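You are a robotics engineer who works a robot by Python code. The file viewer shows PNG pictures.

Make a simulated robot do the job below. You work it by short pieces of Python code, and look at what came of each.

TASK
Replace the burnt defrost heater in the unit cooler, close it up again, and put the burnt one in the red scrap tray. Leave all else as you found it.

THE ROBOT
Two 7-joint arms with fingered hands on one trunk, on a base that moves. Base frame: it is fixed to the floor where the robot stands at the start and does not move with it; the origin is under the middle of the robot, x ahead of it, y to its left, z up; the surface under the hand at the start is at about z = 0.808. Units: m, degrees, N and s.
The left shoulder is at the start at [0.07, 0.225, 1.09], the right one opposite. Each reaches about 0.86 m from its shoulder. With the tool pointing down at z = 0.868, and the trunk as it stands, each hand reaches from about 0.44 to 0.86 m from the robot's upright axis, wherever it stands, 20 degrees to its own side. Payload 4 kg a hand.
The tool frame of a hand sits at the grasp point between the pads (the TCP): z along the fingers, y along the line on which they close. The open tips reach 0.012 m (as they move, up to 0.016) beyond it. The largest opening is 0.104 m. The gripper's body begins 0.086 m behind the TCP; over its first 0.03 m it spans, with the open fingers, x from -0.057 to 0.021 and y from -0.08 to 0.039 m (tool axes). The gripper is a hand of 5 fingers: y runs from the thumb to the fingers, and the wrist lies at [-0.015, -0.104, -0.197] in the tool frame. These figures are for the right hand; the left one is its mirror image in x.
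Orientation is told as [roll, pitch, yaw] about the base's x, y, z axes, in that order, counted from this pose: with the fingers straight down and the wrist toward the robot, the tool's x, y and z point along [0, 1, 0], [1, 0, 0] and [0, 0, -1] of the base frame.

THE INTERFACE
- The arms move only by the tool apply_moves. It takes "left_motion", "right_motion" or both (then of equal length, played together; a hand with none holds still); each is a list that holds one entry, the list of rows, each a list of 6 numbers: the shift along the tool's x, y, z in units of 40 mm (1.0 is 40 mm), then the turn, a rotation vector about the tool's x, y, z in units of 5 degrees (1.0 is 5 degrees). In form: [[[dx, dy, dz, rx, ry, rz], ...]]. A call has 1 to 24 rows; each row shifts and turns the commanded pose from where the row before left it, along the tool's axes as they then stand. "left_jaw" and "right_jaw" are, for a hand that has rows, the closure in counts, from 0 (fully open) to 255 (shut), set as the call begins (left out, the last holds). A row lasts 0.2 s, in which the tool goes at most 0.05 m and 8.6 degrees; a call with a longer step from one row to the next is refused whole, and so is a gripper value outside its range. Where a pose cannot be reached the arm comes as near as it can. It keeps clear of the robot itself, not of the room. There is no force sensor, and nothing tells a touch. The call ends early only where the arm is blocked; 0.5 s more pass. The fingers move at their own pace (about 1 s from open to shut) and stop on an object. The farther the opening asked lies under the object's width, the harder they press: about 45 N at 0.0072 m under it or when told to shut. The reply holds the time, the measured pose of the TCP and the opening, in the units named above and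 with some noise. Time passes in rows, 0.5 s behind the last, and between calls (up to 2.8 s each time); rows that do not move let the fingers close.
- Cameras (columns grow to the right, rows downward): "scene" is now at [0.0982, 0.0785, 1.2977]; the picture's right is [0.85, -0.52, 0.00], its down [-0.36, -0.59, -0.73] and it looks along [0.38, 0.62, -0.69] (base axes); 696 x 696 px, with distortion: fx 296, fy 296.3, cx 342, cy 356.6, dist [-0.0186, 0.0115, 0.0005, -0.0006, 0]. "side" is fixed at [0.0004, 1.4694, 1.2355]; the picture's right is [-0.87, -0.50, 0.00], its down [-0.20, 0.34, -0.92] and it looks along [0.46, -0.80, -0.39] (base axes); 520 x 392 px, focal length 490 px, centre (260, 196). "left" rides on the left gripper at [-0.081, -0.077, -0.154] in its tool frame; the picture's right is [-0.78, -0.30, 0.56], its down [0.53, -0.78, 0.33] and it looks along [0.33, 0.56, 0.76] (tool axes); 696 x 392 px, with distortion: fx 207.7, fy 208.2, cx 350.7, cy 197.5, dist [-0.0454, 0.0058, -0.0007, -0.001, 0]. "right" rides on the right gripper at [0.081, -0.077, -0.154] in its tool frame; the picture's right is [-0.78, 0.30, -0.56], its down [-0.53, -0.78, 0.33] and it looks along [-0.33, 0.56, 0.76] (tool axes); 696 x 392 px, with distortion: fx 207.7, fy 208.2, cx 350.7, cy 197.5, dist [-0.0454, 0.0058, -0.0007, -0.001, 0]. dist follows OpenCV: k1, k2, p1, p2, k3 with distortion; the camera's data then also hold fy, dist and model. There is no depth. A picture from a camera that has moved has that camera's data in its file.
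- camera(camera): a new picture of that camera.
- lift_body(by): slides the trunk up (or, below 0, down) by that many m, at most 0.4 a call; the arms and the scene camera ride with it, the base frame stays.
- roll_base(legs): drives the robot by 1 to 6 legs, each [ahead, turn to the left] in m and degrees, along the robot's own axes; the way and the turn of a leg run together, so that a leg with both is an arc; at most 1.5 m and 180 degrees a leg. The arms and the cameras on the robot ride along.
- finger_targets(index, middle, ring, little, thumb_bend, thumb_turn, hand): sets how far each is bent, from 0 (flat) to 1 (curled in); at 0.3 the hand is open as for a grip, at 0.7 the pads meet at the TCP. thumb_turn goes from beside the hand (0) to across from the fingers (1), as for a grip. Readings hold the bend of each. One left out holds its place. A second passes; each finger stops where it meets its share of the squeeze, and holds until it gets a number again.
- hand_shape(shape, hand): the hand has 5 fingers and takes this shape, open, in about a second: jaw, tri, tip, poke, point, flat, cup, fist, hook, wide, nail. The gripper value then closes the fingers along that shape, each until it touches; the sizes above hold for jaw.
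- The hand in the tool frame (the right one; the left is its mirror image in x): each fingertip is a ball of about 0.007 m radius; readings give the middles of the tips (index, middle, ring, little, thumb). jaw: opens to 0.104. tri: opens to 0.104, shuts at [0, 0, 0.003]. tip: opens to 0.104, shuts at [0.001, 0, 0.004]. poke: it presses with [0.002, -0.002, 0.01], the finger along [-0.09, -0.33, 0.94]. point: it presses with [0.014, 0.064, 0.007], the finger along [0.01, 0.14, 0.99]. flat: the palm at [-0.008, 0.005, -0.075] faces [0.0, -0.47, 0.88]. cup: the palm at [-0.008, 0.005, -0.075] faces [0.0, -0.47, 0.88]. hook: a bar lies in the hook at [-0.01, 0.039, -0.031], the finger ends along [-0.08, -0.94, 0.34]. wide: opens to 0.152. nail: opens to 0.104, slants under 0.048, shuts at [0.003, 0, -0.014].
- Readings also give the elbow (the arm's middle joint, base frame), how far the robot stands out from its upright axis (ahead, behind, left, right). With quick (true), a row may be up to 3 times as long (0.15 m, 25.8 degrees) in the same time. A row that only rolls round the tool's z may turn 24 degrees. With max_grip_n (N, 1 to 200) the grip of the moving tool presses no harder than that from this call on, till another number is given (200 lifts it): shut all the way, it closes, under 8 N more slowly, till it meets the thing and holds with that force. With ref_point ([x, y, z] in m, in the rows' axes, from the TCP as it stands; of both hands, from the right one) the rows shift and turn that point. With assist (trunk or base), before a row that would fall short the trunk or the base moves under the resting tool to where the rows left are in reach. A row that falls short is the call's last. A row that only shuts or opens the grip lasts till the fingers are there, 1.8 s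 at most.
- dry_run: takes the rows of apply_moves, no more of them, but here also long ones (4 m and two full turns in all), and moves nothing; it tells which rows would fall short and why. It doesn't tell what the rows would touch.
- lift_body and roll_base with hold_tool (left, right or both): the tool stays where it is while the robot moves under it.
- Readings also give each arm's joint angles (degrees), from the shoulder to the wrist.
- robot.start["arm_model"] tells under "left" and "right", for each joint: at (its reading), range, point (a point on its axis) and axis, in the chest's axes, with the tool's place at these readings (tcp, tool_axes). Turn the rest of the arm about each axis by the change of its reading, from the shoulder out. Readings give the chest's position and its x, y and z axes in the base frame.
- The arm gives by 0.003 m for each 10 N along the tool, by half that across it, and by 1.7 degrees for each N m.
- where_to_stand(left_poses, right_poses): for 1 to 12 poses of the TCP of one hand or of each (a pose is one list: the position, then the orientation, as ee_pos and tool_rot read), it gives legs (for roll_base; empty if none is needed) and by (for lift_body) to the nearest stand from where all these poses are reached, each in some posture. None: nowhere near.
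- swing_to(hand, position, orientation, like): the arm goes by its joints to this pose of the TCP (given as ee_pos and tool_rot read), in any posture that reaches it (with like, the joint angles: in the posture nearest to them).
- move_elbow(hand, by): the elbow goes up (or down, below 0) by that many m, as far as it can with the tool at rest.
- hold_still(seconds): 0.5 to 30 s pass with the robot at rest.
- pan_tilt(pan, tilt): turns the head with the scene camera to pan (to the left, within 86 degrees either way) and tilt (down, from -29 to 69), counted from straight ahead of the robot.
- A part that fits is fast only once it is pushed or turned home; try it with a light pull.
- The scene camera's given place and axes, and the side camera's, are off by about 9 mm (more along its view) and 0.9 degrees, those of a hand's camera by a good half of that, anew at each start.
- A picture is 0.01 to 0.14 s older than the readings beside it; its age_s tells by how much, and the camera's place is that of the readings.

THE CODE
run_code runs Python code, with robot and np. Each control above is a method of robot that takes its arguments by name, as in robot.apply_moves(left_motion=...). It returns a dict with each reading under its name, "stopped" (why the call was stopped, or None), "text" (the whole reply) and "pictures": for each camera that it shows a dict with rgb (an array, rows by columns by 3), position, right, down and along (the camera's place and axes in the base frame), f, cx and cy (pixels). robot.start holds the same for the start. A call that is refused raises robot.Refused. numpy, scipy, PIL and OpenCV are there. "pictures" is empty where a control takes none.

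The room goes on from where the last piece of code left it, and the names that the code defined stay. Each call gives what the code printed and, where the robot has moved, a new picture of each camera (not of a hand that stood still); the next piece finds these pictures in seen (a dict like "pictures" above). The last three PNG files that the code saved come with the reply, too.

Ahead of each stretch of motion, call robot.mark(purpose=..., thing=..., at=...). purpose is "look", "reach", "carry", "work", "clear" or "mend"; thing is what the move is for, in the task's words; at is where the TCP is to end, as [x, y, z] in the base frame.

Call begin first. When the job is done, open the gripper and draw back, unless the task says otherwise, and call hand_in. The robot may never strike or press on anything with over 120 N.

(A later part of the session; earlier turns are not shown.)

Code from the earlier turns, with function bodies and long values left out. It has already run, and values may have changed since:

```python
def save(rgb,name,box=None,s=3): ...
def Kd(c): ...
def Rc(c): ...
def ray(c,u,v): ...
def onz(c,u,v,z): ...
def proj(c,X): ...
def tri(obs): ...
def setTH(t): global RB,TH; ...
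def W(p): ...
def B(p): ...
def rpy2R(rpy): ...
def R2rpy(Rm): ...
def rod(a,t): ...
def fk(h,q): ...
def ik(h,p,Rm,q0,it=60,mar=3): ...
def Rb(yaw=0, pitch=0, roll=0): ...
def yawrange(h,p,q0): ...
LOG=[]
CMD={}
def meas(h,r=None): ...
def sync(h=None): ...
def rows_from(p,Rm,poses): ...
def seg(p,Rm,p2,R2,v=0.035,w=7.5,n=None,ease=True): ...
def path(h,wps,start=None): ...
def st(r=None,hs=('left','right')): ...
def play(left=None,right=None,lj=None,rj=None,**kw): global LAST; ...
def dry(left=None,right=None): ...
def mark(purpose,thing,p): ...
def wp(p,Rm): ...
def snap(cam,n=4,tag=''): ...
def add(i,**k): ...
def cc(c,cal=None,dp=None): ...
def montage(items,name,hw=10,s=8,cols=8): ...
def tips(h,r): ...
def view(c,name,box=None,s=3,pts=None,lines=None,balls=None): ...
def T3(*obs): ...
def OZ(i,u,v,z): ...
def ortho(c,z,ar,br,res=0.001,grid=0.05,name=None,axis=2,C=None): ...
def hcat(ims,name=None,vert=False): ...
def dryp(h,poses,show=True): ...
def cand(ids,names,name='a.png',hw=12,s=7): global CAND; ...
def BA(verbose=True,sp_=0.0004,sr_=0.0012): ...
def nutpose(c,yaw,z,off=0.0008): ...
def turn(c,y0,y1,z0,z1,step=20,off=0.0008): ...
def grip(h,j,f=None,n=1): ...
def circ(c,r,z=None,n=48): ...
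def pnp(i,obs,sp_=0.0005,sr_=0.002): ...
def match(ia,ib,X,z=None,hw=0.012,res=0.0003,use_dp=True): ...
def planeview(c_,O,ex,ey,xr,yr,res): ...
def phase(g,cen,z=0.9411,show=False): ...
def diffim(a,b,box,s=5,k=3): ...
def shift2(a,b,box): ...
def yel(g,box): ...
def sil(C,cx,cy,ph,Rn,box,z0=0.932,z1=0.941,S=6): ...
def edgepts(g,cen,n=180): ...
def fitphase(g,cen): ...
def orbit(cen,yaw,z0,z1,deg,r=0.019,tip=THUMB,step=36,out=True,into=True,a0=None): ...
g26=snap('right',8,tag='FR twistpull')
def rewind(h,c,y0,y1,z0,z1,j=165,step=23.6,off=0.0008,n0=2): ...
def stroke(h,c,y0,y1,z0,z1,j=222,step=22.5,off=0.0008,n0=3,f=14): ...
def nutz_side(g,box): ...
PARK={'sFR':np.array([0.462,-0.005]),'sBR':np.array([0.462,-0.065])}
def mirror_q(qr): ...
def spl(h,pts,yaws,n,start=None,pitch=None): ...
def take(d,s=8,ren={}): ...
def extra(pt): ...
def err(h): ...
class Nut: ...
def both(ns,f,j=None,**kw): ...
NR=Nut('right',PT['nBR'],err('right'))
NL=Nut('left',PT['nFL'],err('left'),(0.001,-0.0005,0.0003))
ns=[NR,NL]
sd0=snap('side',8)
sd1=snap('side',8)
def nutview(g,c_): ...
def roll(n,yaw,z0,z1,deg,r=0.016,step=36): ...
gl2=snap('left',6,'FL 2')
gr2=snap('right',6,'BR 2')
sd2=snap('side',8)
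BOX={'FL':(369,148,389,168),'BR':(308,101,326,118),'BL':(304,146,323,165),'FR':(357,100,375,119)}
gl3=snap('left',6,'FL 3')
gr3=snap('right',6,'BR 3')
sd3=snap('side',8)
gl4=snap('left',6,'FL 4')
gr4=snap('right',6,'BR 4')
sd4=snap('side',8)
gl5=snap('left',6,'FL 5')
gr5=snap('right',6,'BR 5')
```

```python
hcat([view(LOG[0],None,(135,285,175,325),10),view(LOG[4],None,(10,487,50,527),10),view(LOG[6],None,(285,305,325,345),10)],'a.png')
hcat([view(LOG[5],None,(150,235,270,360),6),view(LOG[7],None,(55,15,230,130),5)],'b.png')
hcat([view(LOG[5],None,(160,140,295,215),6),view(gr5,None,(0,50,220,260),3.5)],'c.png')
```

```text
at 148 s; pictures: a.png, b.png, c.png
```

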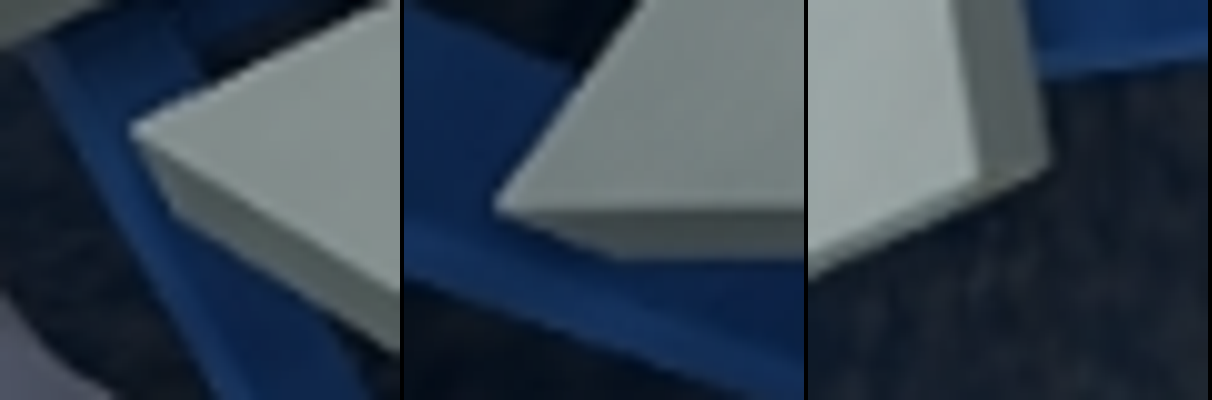

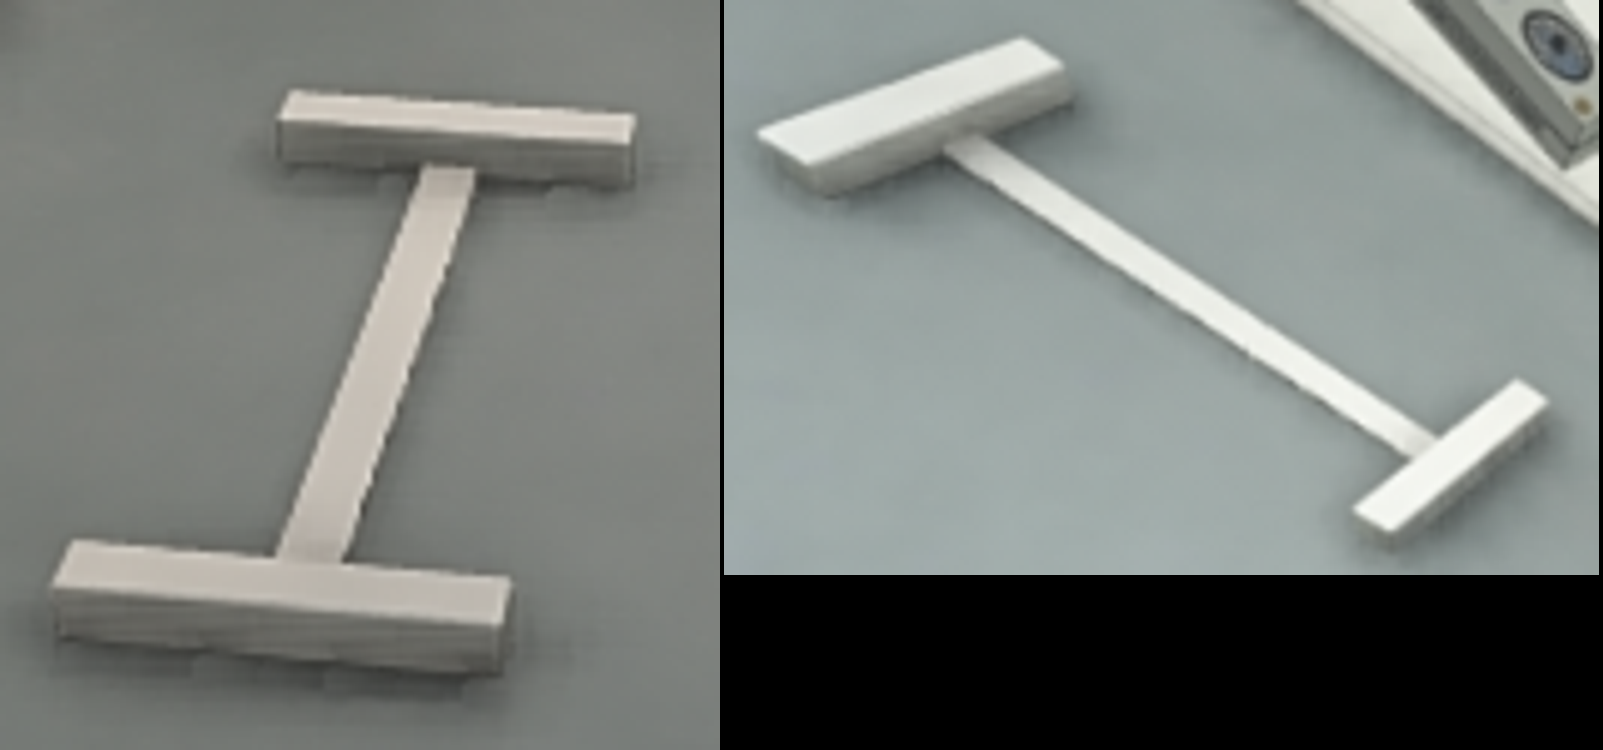

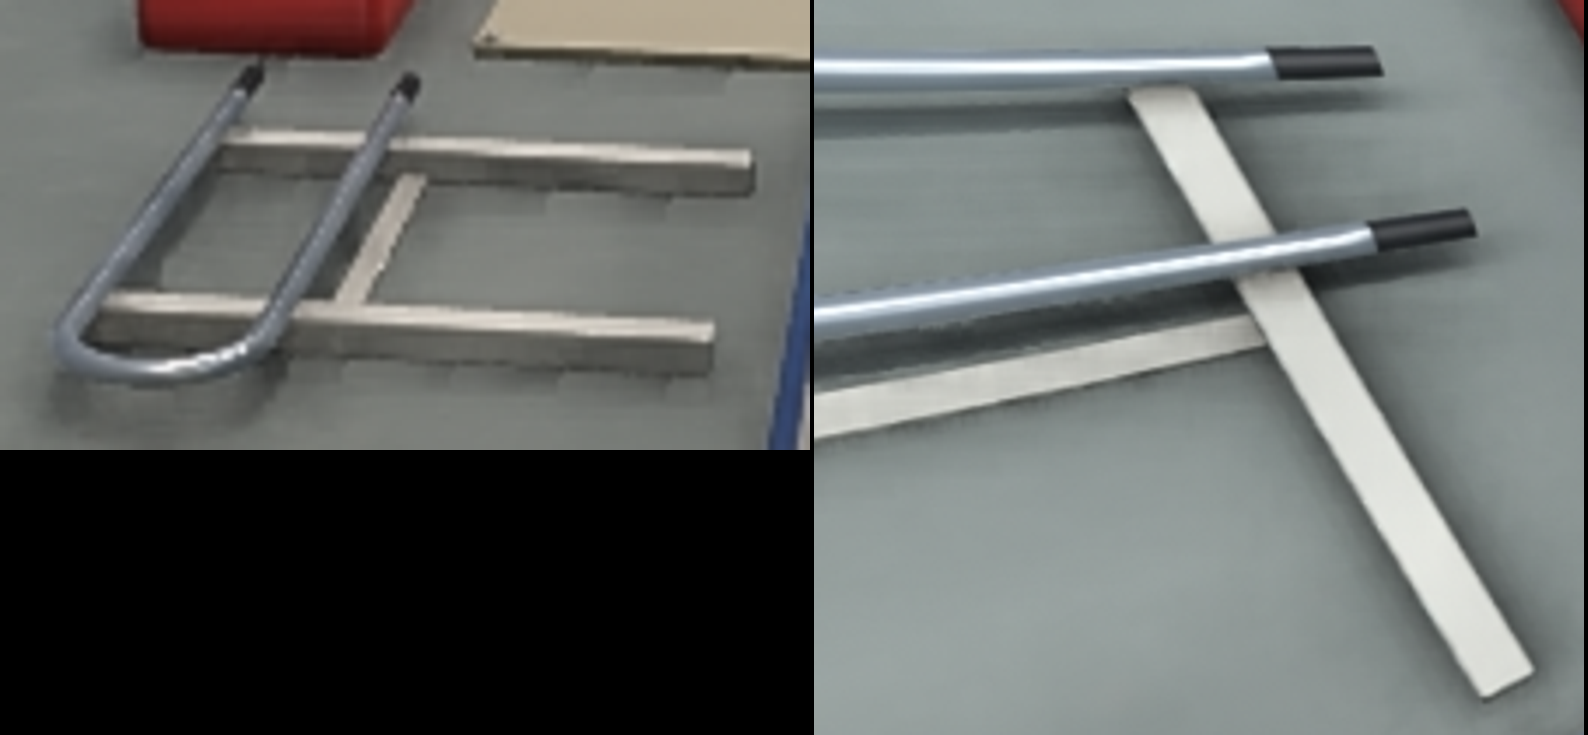

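```python
def px(X,Y,box,s,x0=0,y0=0): return ((X-x0+0.5)/s-0.5+box[0],(Y-y0+0.5)/s-0.5+box[1])
print('bench corner');T3((0,*px(128,130,(135,285),10)),(4,*px(493,208,(10,487),10,404)))
print('left rest top corners')
for a,b in(((53,590),(1023,38)),((503,625),(758,135)),((511,578),(810,166)),((290,91),(1549,401)),((636,116),(1389,534))):
    T3((5,*px(*a,(150,235),6)),(7,*px(*b,(55,15),5,724)))
print('bottom');T3((5,*px(503,672,(150,235),6)),(7,*px(775,165,(55,15),5,724)))
o,r_=ray(cc(LOG[5]),*px(501,673,(150,235),6));print(o+r_*(0.872-o[1])/r_[1])
print('heater rest');T3((5,*px(752,151,(160,140),6)),(gr5['id'],*px(1534,671,(0,50),3.5,814)))
print('heater ends');T3((5,*px(254,70,(160,140),6)),(gr5['id'],*px(1378,60,(0,50),3.5,814)));T3((5,*px(409,80,(160,140),6)),(gr5['id'],*px(1472,222,(0,50),3.5,814)))
```

```text
bench corner
[0.3928 0.9661 0.7997] [[-0.0, 0.0], [0.0, -0.0]]
left rest top corners
[0.7621 0.8562 0.8134] [[0.2, 0.1], [0.1, -0.1]]
[0.6633 0.8547 0.8132] [[0.3, 0.1], [0.2, -0.1]]
[0.6639 0.8401 0.8137] [[0.4, 0.2], [0.3, -0.2]]
[0.7626 0.6409 0.8151] [[0.3, 0.2], [0.2, -0.2]]
[0.6635 0.6406 0.8142] [[0.4, 0.3], [0.3, -0.3]]
bottom
[0.6635 0.8554 0.8012] [[0.2, 0.1], [0.2, -0.1]]
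[0.6609 0.872  0.8155]
heater rest
[0.6502 0.2006 0.8164] [[0.2, 0.0], [-0.2, -0.4]]
heater ends
[0.8732 0.1484 0.8244] [[0.3, 0.3], [-0.3, -0.9]]
[0.8043 0.1481 0.8228] [[0.3, 0.2], [-0.3, -0.7]]
at 148 s; pictures: none, as the robot has not moved
```

```python
PARK['sFL']=np.array([0.765,0.535]);PARK['sBL']=np.array([0.70,0.535])
pr,pl=PARK['sBR'],PARK['sFL']
up=lambda h,dz,n:seg(*CMD[h],CMD[h][0]+[0,0,dz],CMD[h][1],n=n)
r0=up('right',0.022,3);l0=up('left',0.022,3)
r1=spl('right',[(0.56,0.07,0.985),(0.48,-0.04,0.93),(pr[0],pr[1],0.838)],[-60,-60],10,start=r0[-1])
l1=spl('left',[(0.53,0.50,1.0),(0.68,0.535,0.97),(pl[0]-0.003,pl[1],0.88),(pl[0],pl[1],0.83)],[-60,-110],12,start=l0[-1])
r=dry(left=l0+l1,right=r0+r1)
mark('carry','back right and front left cover nuts',(pl[0],pl[1],0.813))
if 'every row' in r['text']:
    play(left=l0+l1,right=r0+r1);st()
    gl=snap('left',4);gr=snap('right',4)
    hcat([view(gl,None,(310,190,400,290),7),view(gr,None,(310,190,400,290),7)],'a.png')
```

```text
left hand would fall short: row 12, 13, 14, 15 (row 12: the arm is stretched; short by 0.014 m and 1.0 degrees; no clear posture reaches the last pose from here; it does with the base 0.2 m ahead and 0.0 to the left; with assist the robot looks for a place from which the rows are in reach)
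left fingertips at the last pose, as now bent (base frame): [[0.491, 0.773, 0.829], [0.509, 0.774, 0.829], [0.524, 0.795, 0.898], [0.535, 0.797, 0.904], [0.5, 0.806, 0.83]]
right fingertips at the last pose, as now bent (base frame): [[0.47, 0.116, 0.838], [0.461, 0.1, 0.838], [0.434, 0.101, 0.906], [0.426, 0.092, 0.911], [0.441, 0.128, 0.838]]
at 148 s; pictures: scene, side
```

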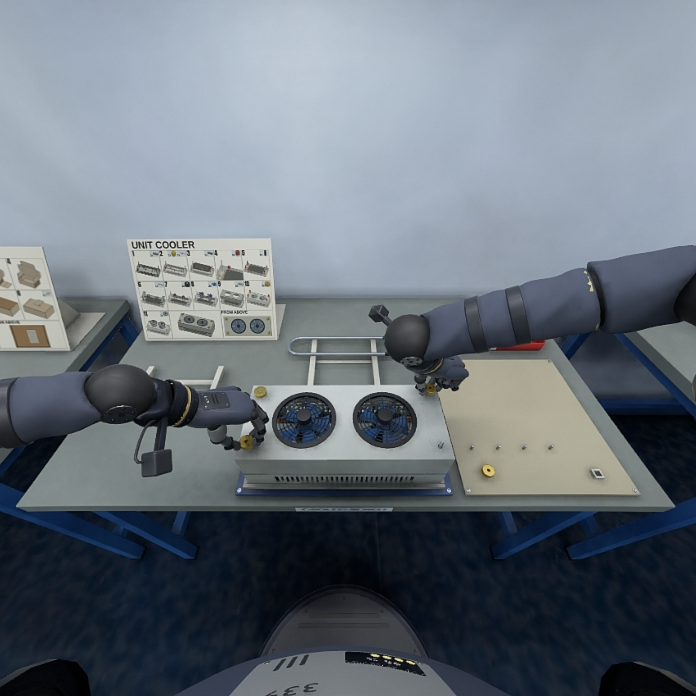

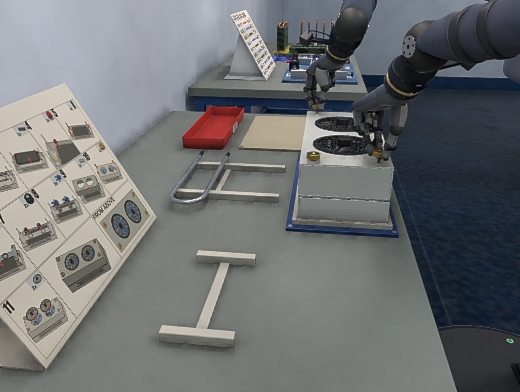

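```python
PARK['sFL']=np.array([0.722,0.54]);PARK['sBL']=np.array([0.665,0.545]);pl=PARK['sFL']
l1=spl('left',[(0.53,0.50,1.0),(0.66,0.54,0.96),(pl[0]-0.003,pl[1],0.88),(pl[0],pl[1],0.83)],[-60,-68],11,start=l0[-1])
r=dry(left=l0+l1+seg(*l1[-1],(pl[0],pl[1],0.812),l1[-1][1],n=1),right=r0+r1)
mark('carry','back right and front left cover nuts',(pl[0],pl[1],0.813))
if 'every row' in r['text']:
    play(left=l0+l1,right=r0+r1);st()
    gl=snap('left',4);gr=snap('right',4)
    hcat([view(gl,None,(310,190,400,290),7),view(gr,None,(310,190,400,290),7)],'a.png')
```

```text
every row is in reach
left fingertips at the last pose, as now bent (base frame): [[0.462, 0.76, 0.811], [0.475, 0.773, 0.811], [0.472, 0.798, 0.879], [0.479, 0.807, 0.885], [0.447, 0.79, 0.812]]
right fingertips at the last pose, as now bent (base frame): [[0.47, 0.116, 0.838], [0.461, 0.1, 0.838], [0.434, 0.101, 0.906], [0.426, 0.092, 0.911], [0.441, 0.128, 0.838]]
left p [0.7236 0.5377 0.8321] rpy [  0.   -0.2 -67.8] err mm [ 1.6 -2.3  2.1] deg [-0.2 -0.1  0.2] gap 0.018 q [70.8, 29.9, -93.5, 39.2, 128.6, -54.1, -77.3]
right p [ 0.4637 -0.0674  0.8404] rpy [ -0.2   0.1 -59.8] err mm [ 1.7 -2.4  2.4] deg [-0.   0.2  0.2] gap 0.0198 q [84.0, 64.3, -126.2, 123.2, -146.7, 83.7, -42.4]
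t 151.1 stopped None chest [0.06   0.2985 1.2387] base [-0.0571, 0.298, 22.9]
at 151 s; pictures: scene, right, left, side, a.png
```

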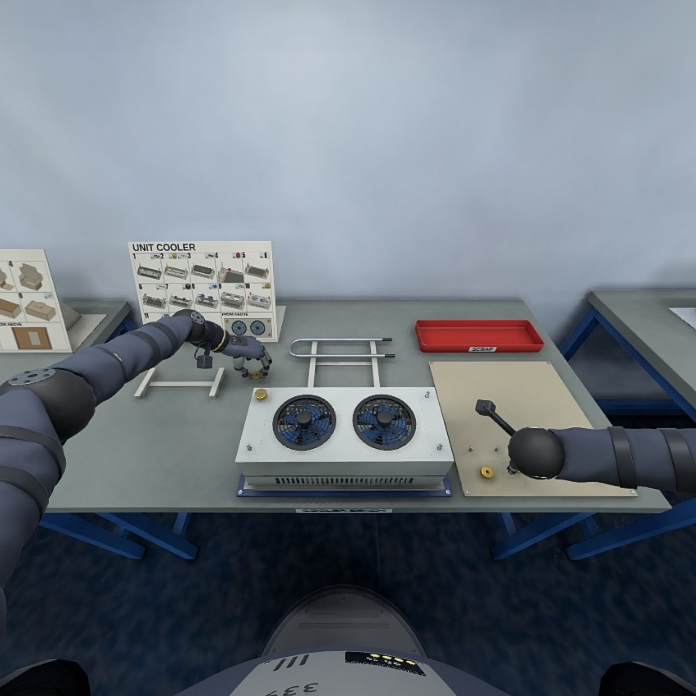

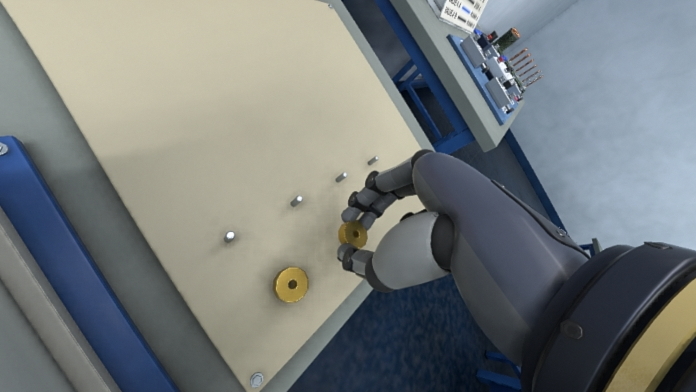

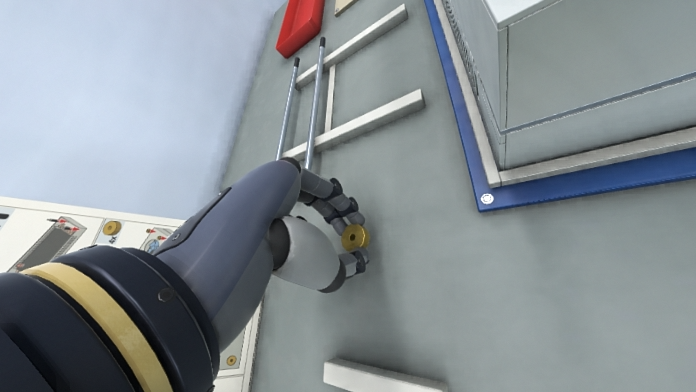

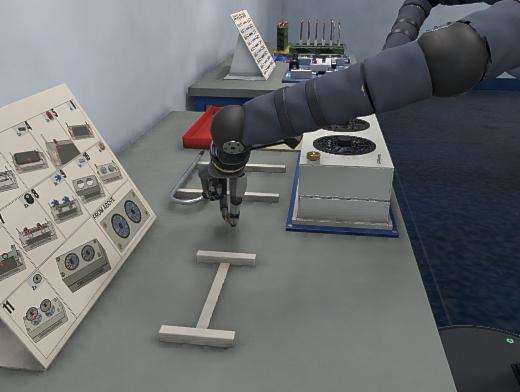

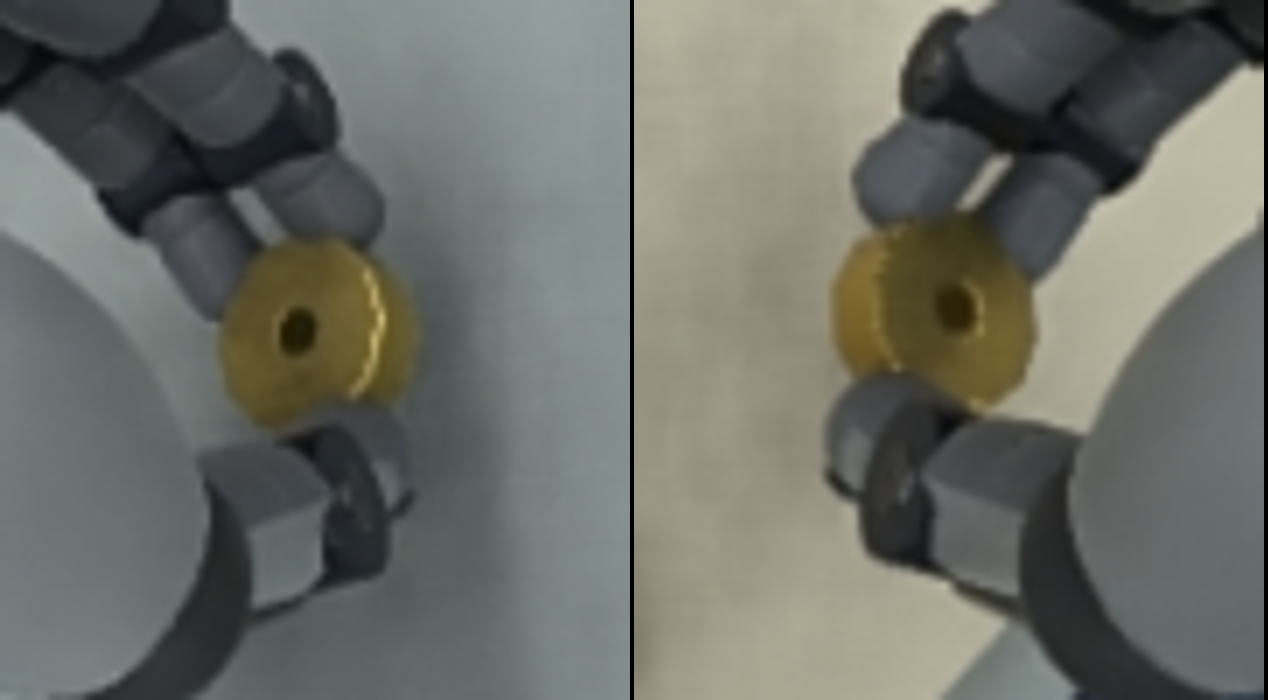

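```python
def resync(h=None,k=1.0):
    for x in([h] if h else['left','right']):
        p,Rm=meas(x);CMD[x]=(CMD[x][0]+k*(p-CMD[x][0]),CMD[x][1])
resync()
def down(h,z,xy=None,n=2):
    p,Rm=CMD[h];q=np.r_[p[:2] if xy is None else xy,z]
    return seg(p,Rm,q+[0,0,0.004],Rm,n=n)+[(q,Rm)]
play(left=down('left',0.8135),right=down('right',0.8215));st()
mark('clear','cover nuts',(pl[0],pl[1],0.86))
play(left=[CMD['left']]*3+up('left',0.03,2),right=[CMD['right']]*3+up('right',0.03,2),lj=155,rj=155)
gl=snap('left',4,'nutFL parked');gr=snap('right',4,'nutBR parked');snap('side',6,'nuts parked')
hcat([view(gl,None,(310,190,420,300),6),view(gr,None,(290,190,400,300),6)],'a.png')
cBL=np.array([0.5795,0.4763,0.941])
l1=spl('left',[(0.71,0.54,0.93),(0.62,0.50,0.985),cBL+[0,0,0.022]],[-68,-195],15)
r1=spl('right',[(0.47,-0.06,0.93),(0.49,-0.02,1.0)],[-60,-30],8)
dry(left=l1,right=r1)
```

```text
left p [0.7236 0.5382 0.814 ] rpy [  0.   -0.2 -67.8] err mm [-0.   0.4  0.5] deg [-0.2 -0.1  0.2] gap 0.018 q [68.7, 27.8, -92.1, 34.9, 128.9, -54.4, -80.2]
right p [ 0.463  -0.0662  0.822 ] rpy [ -0.2   0.1 -59.8] err mm [-0.7  1.2  0.5] deg [-0.   0.2  0.2] gap 0.0199 q [81.4, 62.6, -126.6, 120.8, -148.3, 82.2, -40.7]
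t 152.3 stopped None chest [0.06   0.2985 1.2387] base [-0.0571, 0.298, 22.9]
left hand would fall short: row 5, 6 (row 5: joint 4 at its end (1 is at the shoulder); short by 0.008 m and 6.0 degrees; another posture of the arm reaches the last pose; with assist the robot looks for a place from which the rows are in reach)
left fingertips at the last pose, as now bent (base frame): [[0.32, 0.67, 0.96], [0.322, 0.653, 0.96], [0.359, 0.641, 1.02], [0.362, 0.63, 1.026], [0.377, 0.668, 0.961]]
right fingertips at the last pose, as now bent (base frame): [[0.486, 0.177, 0.997], [0.485, 0.16, 0.996], [0.448, 0.148, 1.056], [0.446, 0.137, 1.062], [0.431, 0.175, 0.997]]
at 155 s; pictures: scene, right, left, side, a.png
```

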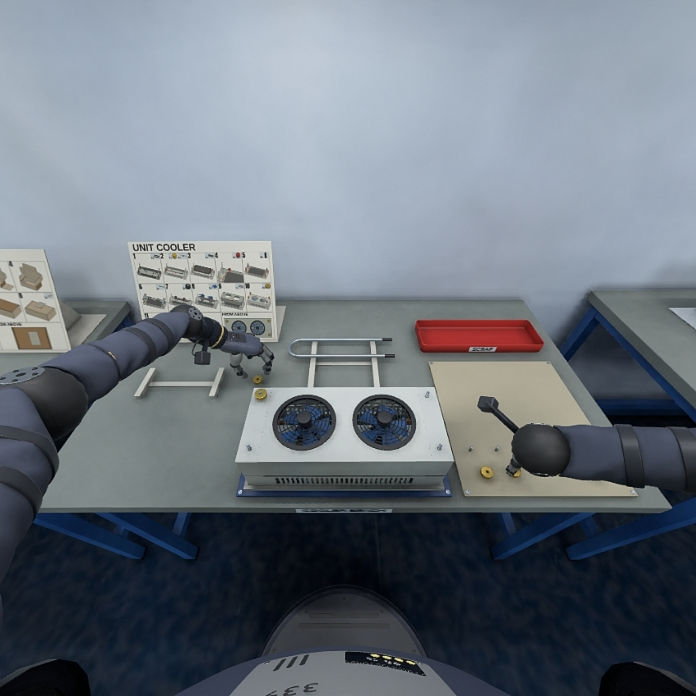

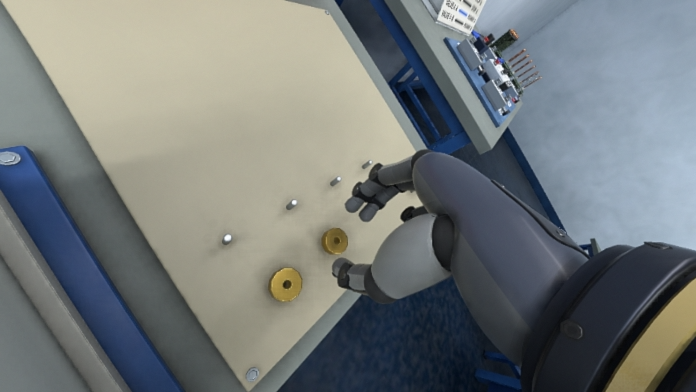

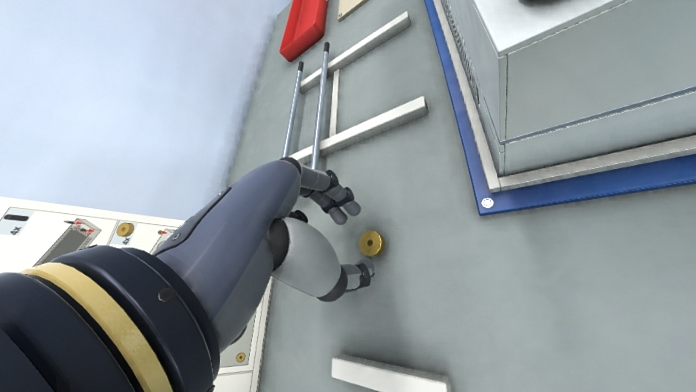

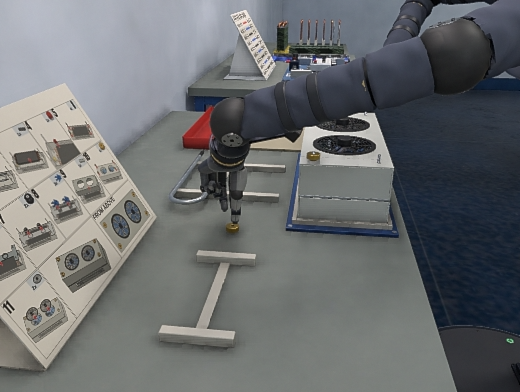

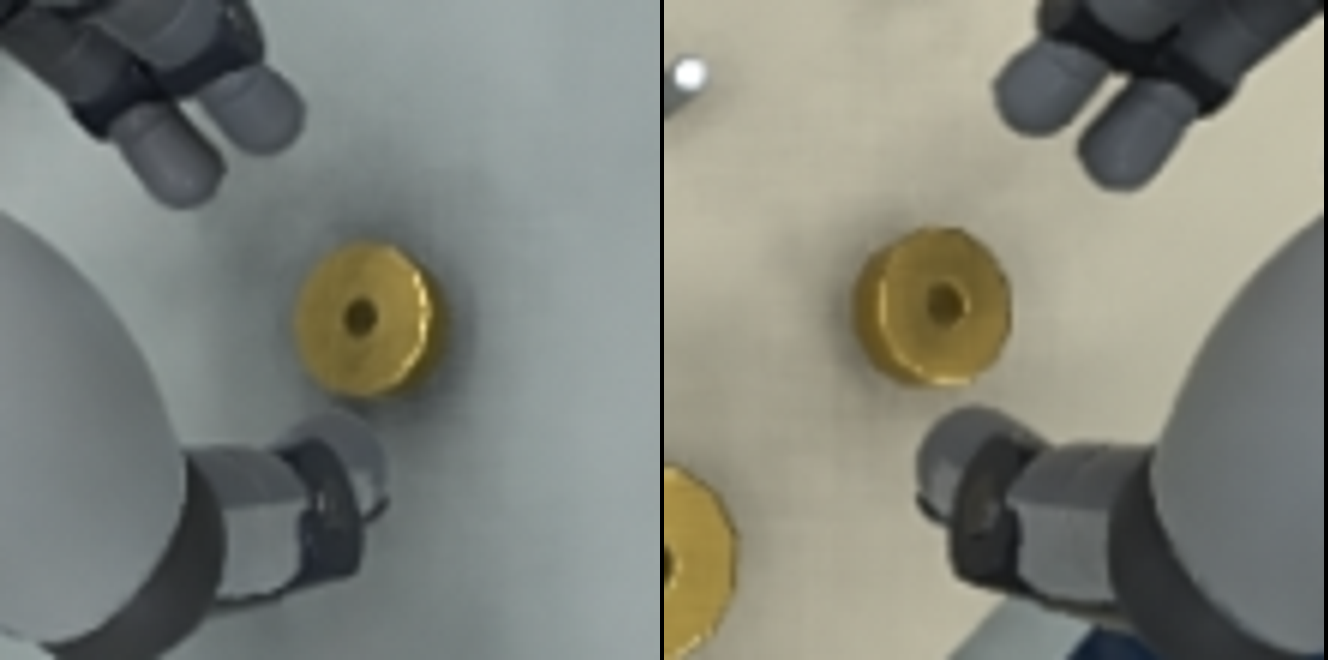

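```python
l1=spl('left',[(0.705,0.54,0.93),(0.62,0.50,0.985),cBL+[0,0,0.02]],[-68,-75,-110],10)
r=dry(left=l1+[nutpose(cBL,y,0.94) for y in(-110,-90,-70,-50,-30,-10,10,30)])
if 'every row' in r['text']:
    mark('reach','back left cover nut',cBL)
    play(left=l1);st(hs=['left'])
    gl=snap('left',6,'over BL');sd0=snap('side',8)
    nutview(gl,cBL).save('a.png')
```

```text
every row is in reach
left fingertips at the last pose, as now bent (base frame): [[0.372, 0.681, 0.937], [0.359, 0.691, 0.937], [0.324, 0.674, 0.997], [0.315, 0.68, 1.003], [0.331, 0.642, 0.938]]
left p [0.5791 0.4766 0.9613] rpy [   0.2    0.3 -110.2] err mm [-0.4  0.3  0.3] deg [ 0.2 -0.3 -0.2] gap 0.0412 q [85.0, 45.0, -96.2, 82.8, 124.6, -71.0, -81.7]
t 157.3 stopped None chest [0.0602 0.298  1.2382] base [-0.0571, 0.298, 22.9]
at 157 s; pictures: scene, left, side, a.png
```

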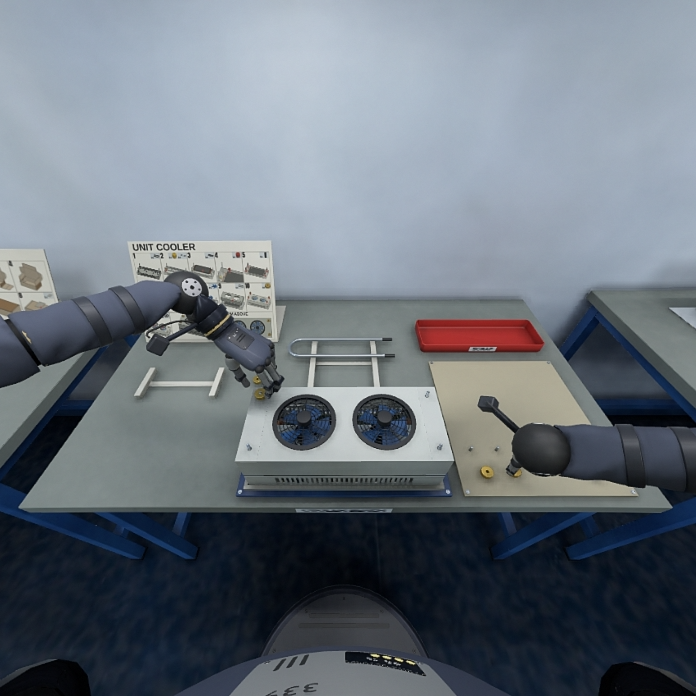

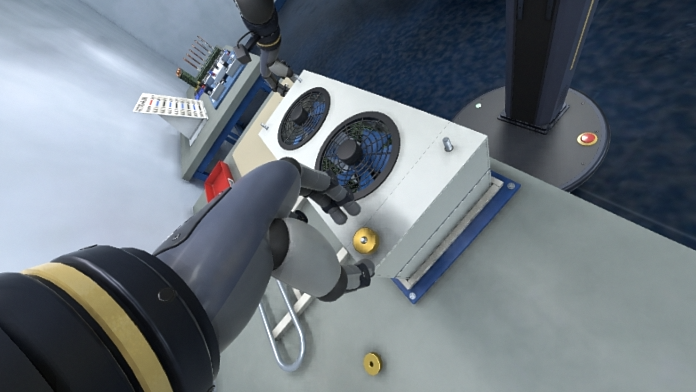

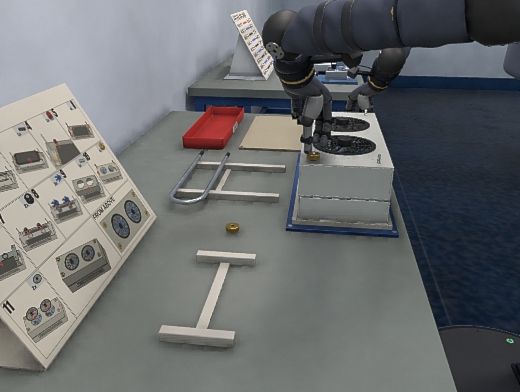

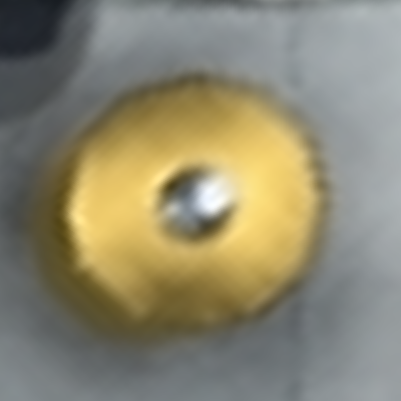

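```python
NB=Nut('left',cBL+[-0.0002,0.0003,0],(0,0,0.0004),(0,0,0.0004));ns=[NB]
both(ns,lambda n:seg(*CMD[n.h],*n.pose(-110,0.9405),n=3))
mark('work','back left cover nut',cBL)
both(ns,lambda n:[n.pose(-110,0.9405)]*4+n.turn(-110,0,0.9405,0.941,step=22),j=226,max_grip_n=14)
both(ns,lambda n:[n.pose(0,0.9412,0)]*3,j=155)
NB.e0=NB.e1=err('left')*0.6
sd1=snap('side',8)
both(ns,lambda n:roll(n,0,0.941,0.9425,990,r=0.0128,step=45))
sd2=snap('side',8);gl=snap('left',6)
print([nutz_side(g,BOX['BL']) for g in (sd0,sd1,sd2)])
hcat([nutview(gl,cBL),view(sd2,None,(290,120,350,175),7)],'a.png')
```

```text
left off nut [0.4 2.3] z 0.9416 err [0.1 1.5 1.5] gap 0.0413 | t 158.2
left off nut [-1.  -0.8] z 0.942 err [-0.2 -0.8  1.4] gap 0.0181 | t 161.5
left off nut [0.  0.2] z 0.9416 err [0.  0.2 0.8] gap 0.0414 | t 163.1
left off nut [-0.3 -0.6] z 0.9438 err [-0.3 -0.5  1.8] gap 0.0399 | t 168.5
[156.39, 156.12, 155.24]
at 169 s; pictures: scene, left, side, a.png
```

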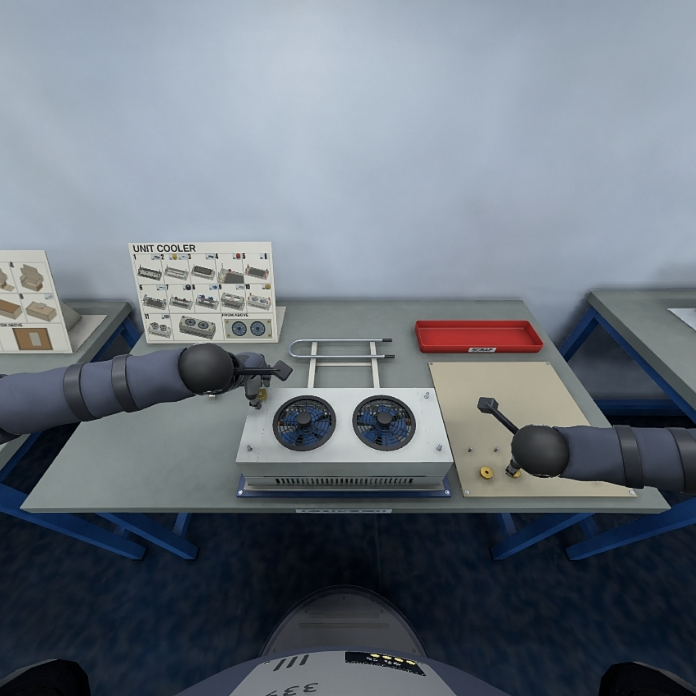

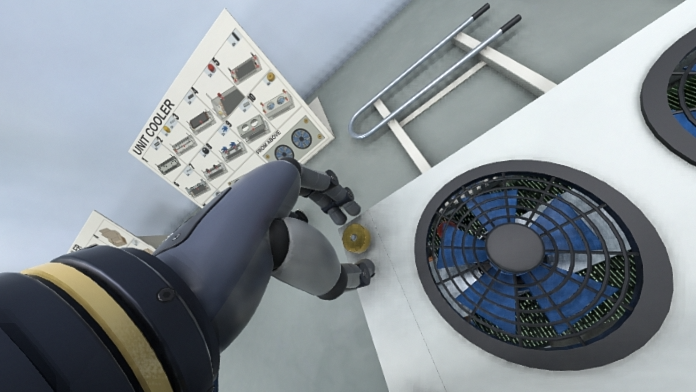

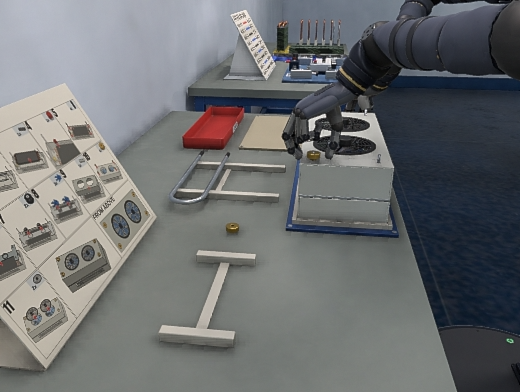

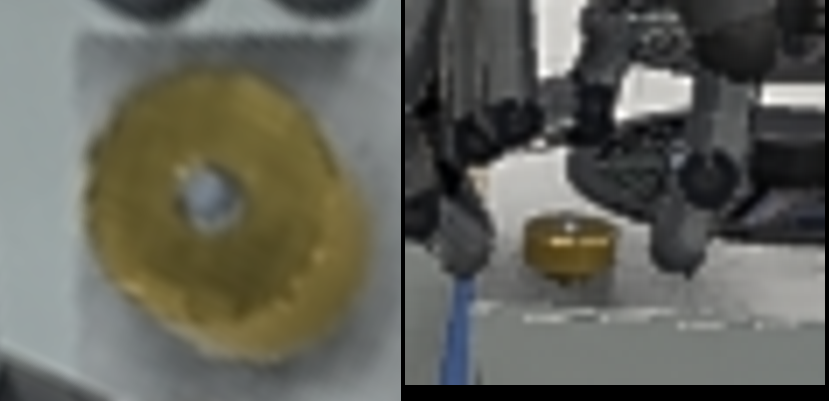

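```python
NB.e0=NB.e1=np.array([0,0,0.0015])
both(ns,lambda n:roll(n,0,0.9425,0.9445,1350,r=0.0128,step=45))
sd3=snap('side',8)
zz=nutz_side(sd3,BOX['BL']);print(zz,(156.39-zz)*1.9)
if (156.39-zz)*1.9>3.9:
    NB.e0=NB.e1=err('left')*0.8
    both(ns,lambda n:[n.pose(0,0.9447)]*4+n.turn(0,35,0.9447,0.9497,step=8),j=220,max_grip_n=12)
gl=snap('left',6)
hcat([nutview(gl,cBL),view(sd3,None,(290,120,350,175),7)],'a.png')
```

```text
left off nut [ 1.  -1.2] z 0.9441 err [ 1.  -1.2  1.1] gap 0.0413 | t 176.7
154.23 4.103999999999993
left off nut [-1.6  1.8] z 0.9522 err [-0.1  1.3  3.4] gap 0.0212 | t 179.0
at 179 s; pictures: scene, left, side, a.png
```

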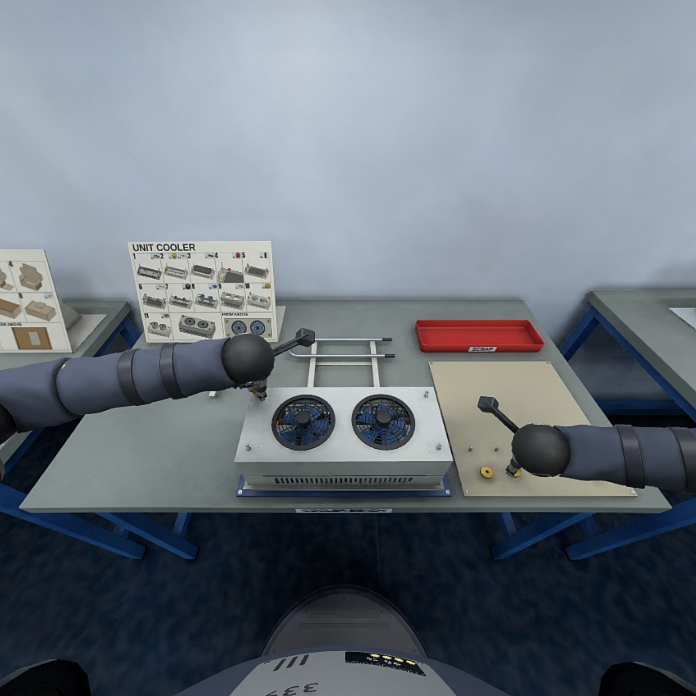

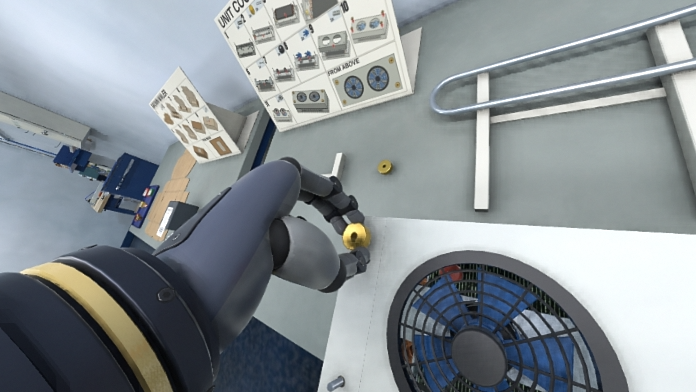

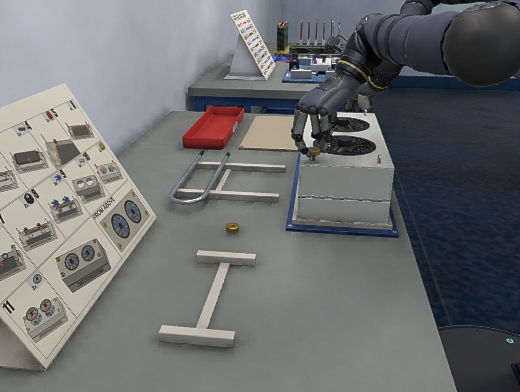

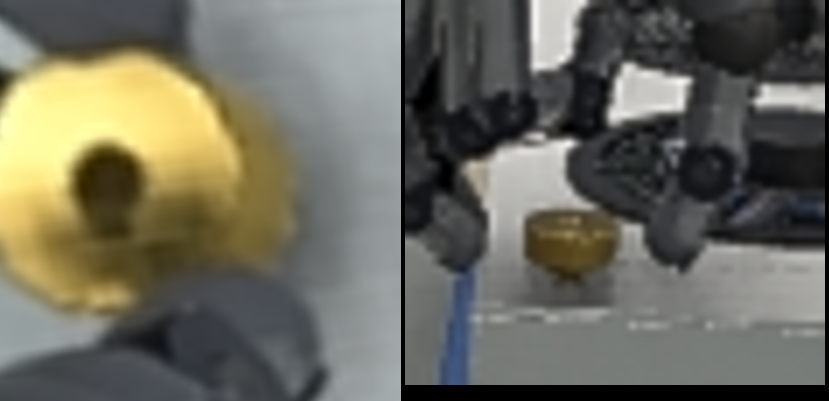

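```python
pl=PARK['sBL'];resync('left',0.6)
l0=up('left',0.02,3)
l1=spl('left',[(0.62,0.52,0.985),(0.66,0.548,0.92),(pl[0],pl[1],0.83)],[35,-55,-68],16,start=l0[-1])
l1=spl('left',[(0.62,0.52,0.985),(0.66,0.548,0.92),(pl[0],pl[1],0.83)],[35,-33,-68],16,start=l0[-1])
def campos(h,pose): return pose[0]+pose[1]@np.array([0.081 if h=='right' else -0.081,-0.077,-0.154])
print(np.array([campos('left',p) for p in l1[-7:]]))
r=dry(left=l0+l1)
if 'every row' in r['text']:
    mark('carry','back left cover nut',(pl[0],pl[1],0.813))
    play(left=l0+l1,lj=224);st(hs=['left'])
    resync('left',0.8)
    play(left=down('left',0.8135));st(hs=['left'])
    mark('clear','back left cover nut',(pl[0],pl[1],0.85))
    play(left=[CMD['left']]*3+up('left',0.03,2),lj=155)
    gl=snap('left',4,'nutBL parked');snap('side',6,'nuts parked');sc=snap('scene',6,'nuts off')
```

```text
[[0.5489 0.5388 1.0714]
 [0.5499 0.5473 1.0581]
 [0.5513 0.5558 1.0443]
 [0.5532 0.564  1.03  ]
 [0.5554 0.5718 1.0151]
 [0.5581 0.5792 0.9998]
 [0.5611 0.5861 0.984 ]]
every row is in reach
left fingertips at the last pose, as now bent (base frame): [[0.407, 0.742, 0.827], [0.42, 0.755, 0.827], [0.416, 0.781, 0.896], [0.425, 0.79, 0.9], [0.39, 0.772, 0.828]]
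left p [0.6665 0.5441 0.8294] rpy [ -0.3  -0.1 -67.8] err mm [ 1.5 -0.9 -0.6] deg [-0.2  0.2  0.2] gap 0.0207 q [63.0, 43.1, -81.3, 63.4, 111.5, -50.8, -64.1]
t 183.1 stopped None chest [0.0608 0.2977 1.2383] base [-0.0571, 0.298, 22.9]
left p [0.6665 0.5443 0.8154] rpy [ -0.1  -0.1 -67.7] err mm [ 0.3 -0.   1.9] deg [-0.1  0.1  0.3] gap 0.0207 q [61.3, 41.8, -80.7, 61.1, 111.7, -50.2, -66.0]
t 184.1 stopped None chest [0.0604 0.2978 1.2383] base [-0.0571, 0.298, 22.9]
at 187 s; pictures: scene, left, side
```

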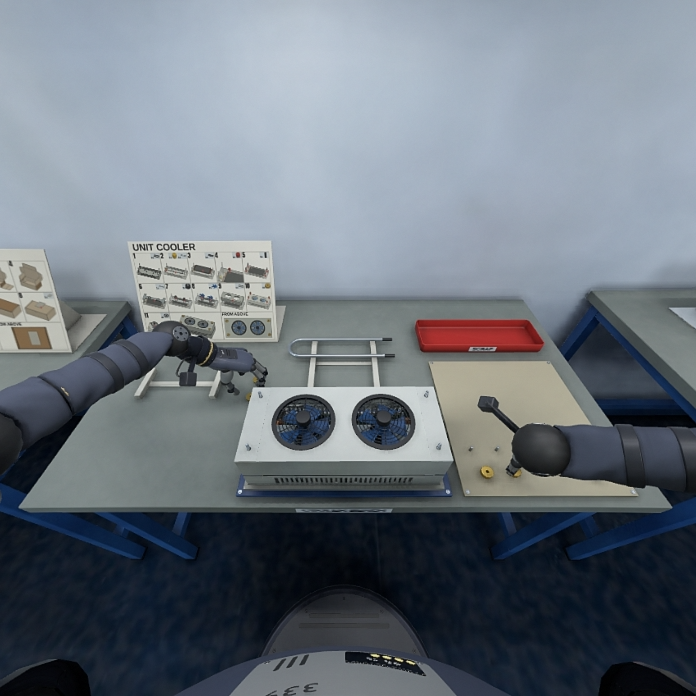

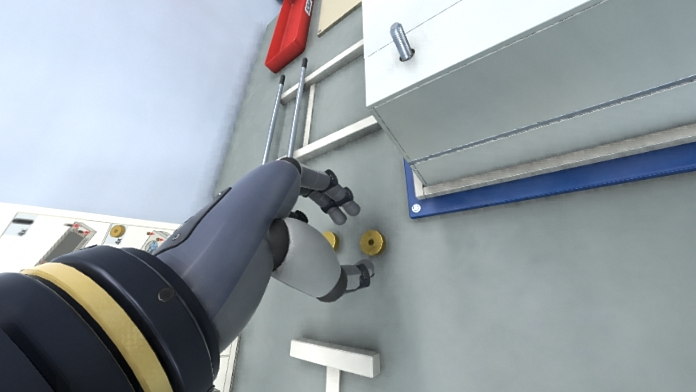

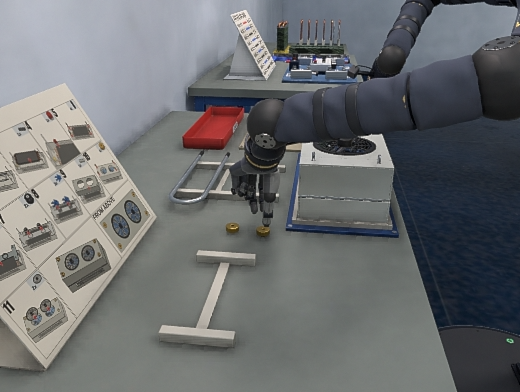

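```python
print([(g['id'],g['cam'],g['tag']) for g in LOG[-16:]])
A_=[g for g in LOG if g['cam']=='left'][-3:-1]
g1_,g26_=LOG[13],g26
hcat([hcat([view(A_[0],None,(465,200,565,300),5),view(A_[1],None,(430,300,530,392),5)]),hcat([view(g1_,None,(135,190,235,290),5),view(g26_,None,(185,100,285,200),5)])],'a.png',vert=True)
```

```text
[(108, 'side', ''), (109, 'left', ''), (110, 'right', ''), (111, 'left', 'nutFL parked'), (112, 'right', 'nutBR parked'), (113, 'side', 'nuts parked'), (114, 'left', 'over BL'), (115, 'side', ''), (116, 'side', ''), (117, 'side', ''), (118, 'left', ''), (119, 'side', ''), (120, 'left', ''), (121, 'left', 'nutBL parked'), (122, 'side', 'nuts parked'), (123, 'scene', 'nuts off')]
at 187 s; pictures: a.png
```

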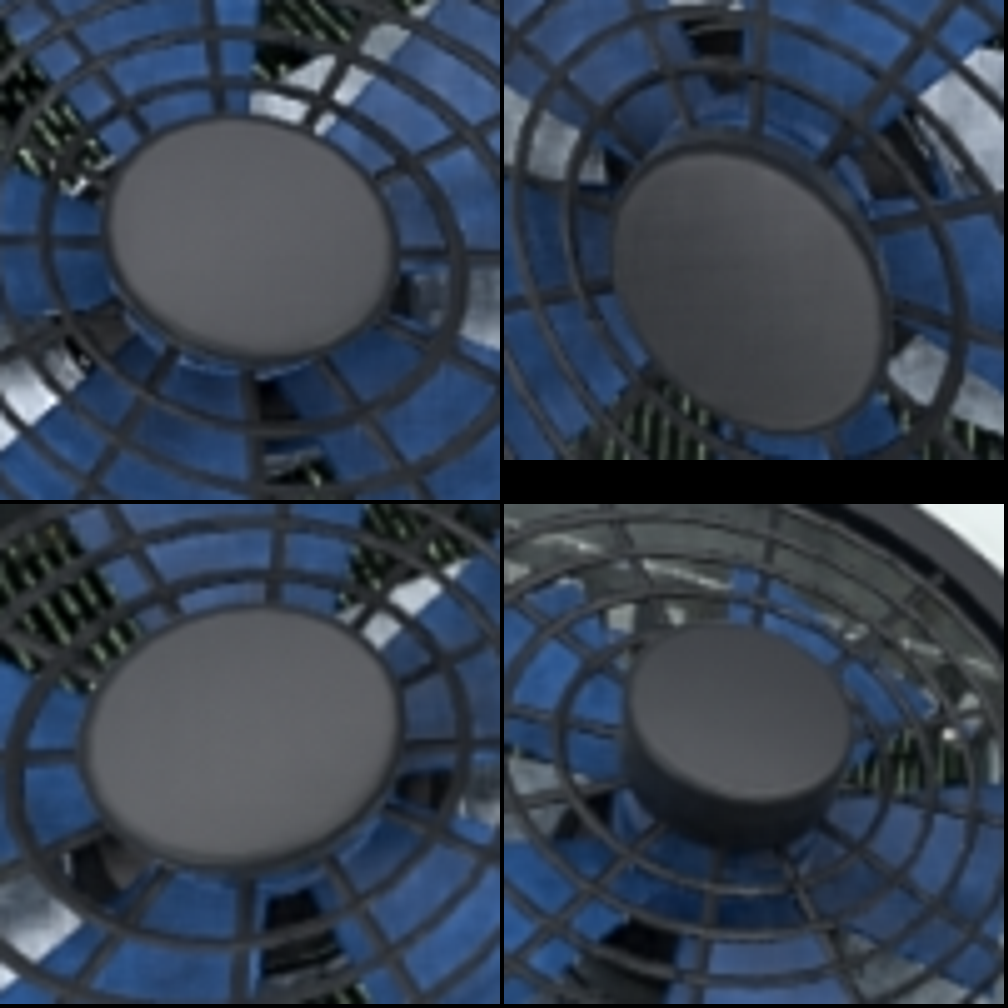

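```python
KL=T3((118,*px(250,237,(465,200),5)),(120,*px(747,292,(430,300),5,504)),(7,294,239.2))
KR=T3((13,*px(243,734,(135,190),5,0,504)),(g26['id'],*px(740,714,(185,100),5,504,504)),(21,352.5,131.5))
view(g26,'a.png',(100,60,330,250),5,lines=[circ(KR,0.014),circ(KR,0.014,0.930),circ(KR,0.0625,0.930),circ(KR,0.0625,0.927)])
def two(cen,z,yr=40,yl=-40): return (np.array([cen[0],cen[1]+0.08,z]),Rb(yl)),(np.array([cen[0],cen[1]-0.08,z]),Rb(yr))
CC=np.array([0.5195,0.298])
for yr,yl in((40,-40),(20,-40)):
  W_=[two(CC,0.99,yr,yl),two(CC,0.946,yr,yl),two(CC,1.05,yr,yl),two((0.52,0.5),1.05,yr,yl),two((0.52,0.75),1.05,yr,yl),two((0.52,0.75),0.95,yr,yl),two((0.52,0.75),0.883,yr,yl)]
  r=robot.dry_run(left_motion=[rows_from(*CMD['left'],[(np.array([0.64,0.53,0.98]),Rb(-60))]+[w[0] for w in W_])],right_motion=[rows_from(*CMD['right'],[(np.array([0.48,0.0,0.98]),Rb(-30))]+[w[1] for w in W_])]);print(r['text'])
```

```text
[0.5182 0.3767 0.9416] [[-2.2, 1.3], [2.9, 1.9], [0.1, -0.4]]
[0.5226 0.2181 0.9363] [[0.5, -1.3], [-2.1, 2.3], [1.4, -0.2]]
right hand would fall short: row 6, 7, 8 (row 6: the arm would meet the robot's body; short by 0.07 m and 0.0 degrees; no clear posture reaches the last pose from here; with assist the robot looks for a place from which the rows are in reach)
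left fingertips at the last pose, as now bent (base frame): [[0.18, 0.951, 0.88], [0.185, 0.968, 0.88], [0.157, 0.993, 0.938], [0.16, 1.004, 0.945], [0.13, 0.975, 0.881]]
right fingertips at the last pose, as now bent (base frame): [[0.222, 0.847, 0.879], [0.237, 0.84, 0.878], [0.236, 0.801, 0.938], [0.246, 0.795, 0.944], [0.205, 0.794, 0.879]]
right hand would fall short: row 6, 7, 8 (row 6: the arm would meet the robot's body; short by 0.099 m and 0.0 degrees; no clear posture reaches the last pose from here; with assist the robot looks for a place from which the rows are in reach)
left fingertips at the last pose, as now bent (base frame): [[0.18, 0.951, 0.88], [0.185, 0.968, 0.88], [0.157, 0.993, 0.938], [0.16, 1.004, 0.945], [0.13, 0.975, 0.881]]
right fingertips at the last pose, as now bent (base frame): [[0.231, 0.843, 0.879], [0.243, 0.832, 0.878], [0.229, 0.795, 0.938], [0.236, 0.787, 0.944], [0.197, 0.799, 0.879]]
at 187 s; pictures: scene, side, a.png
```

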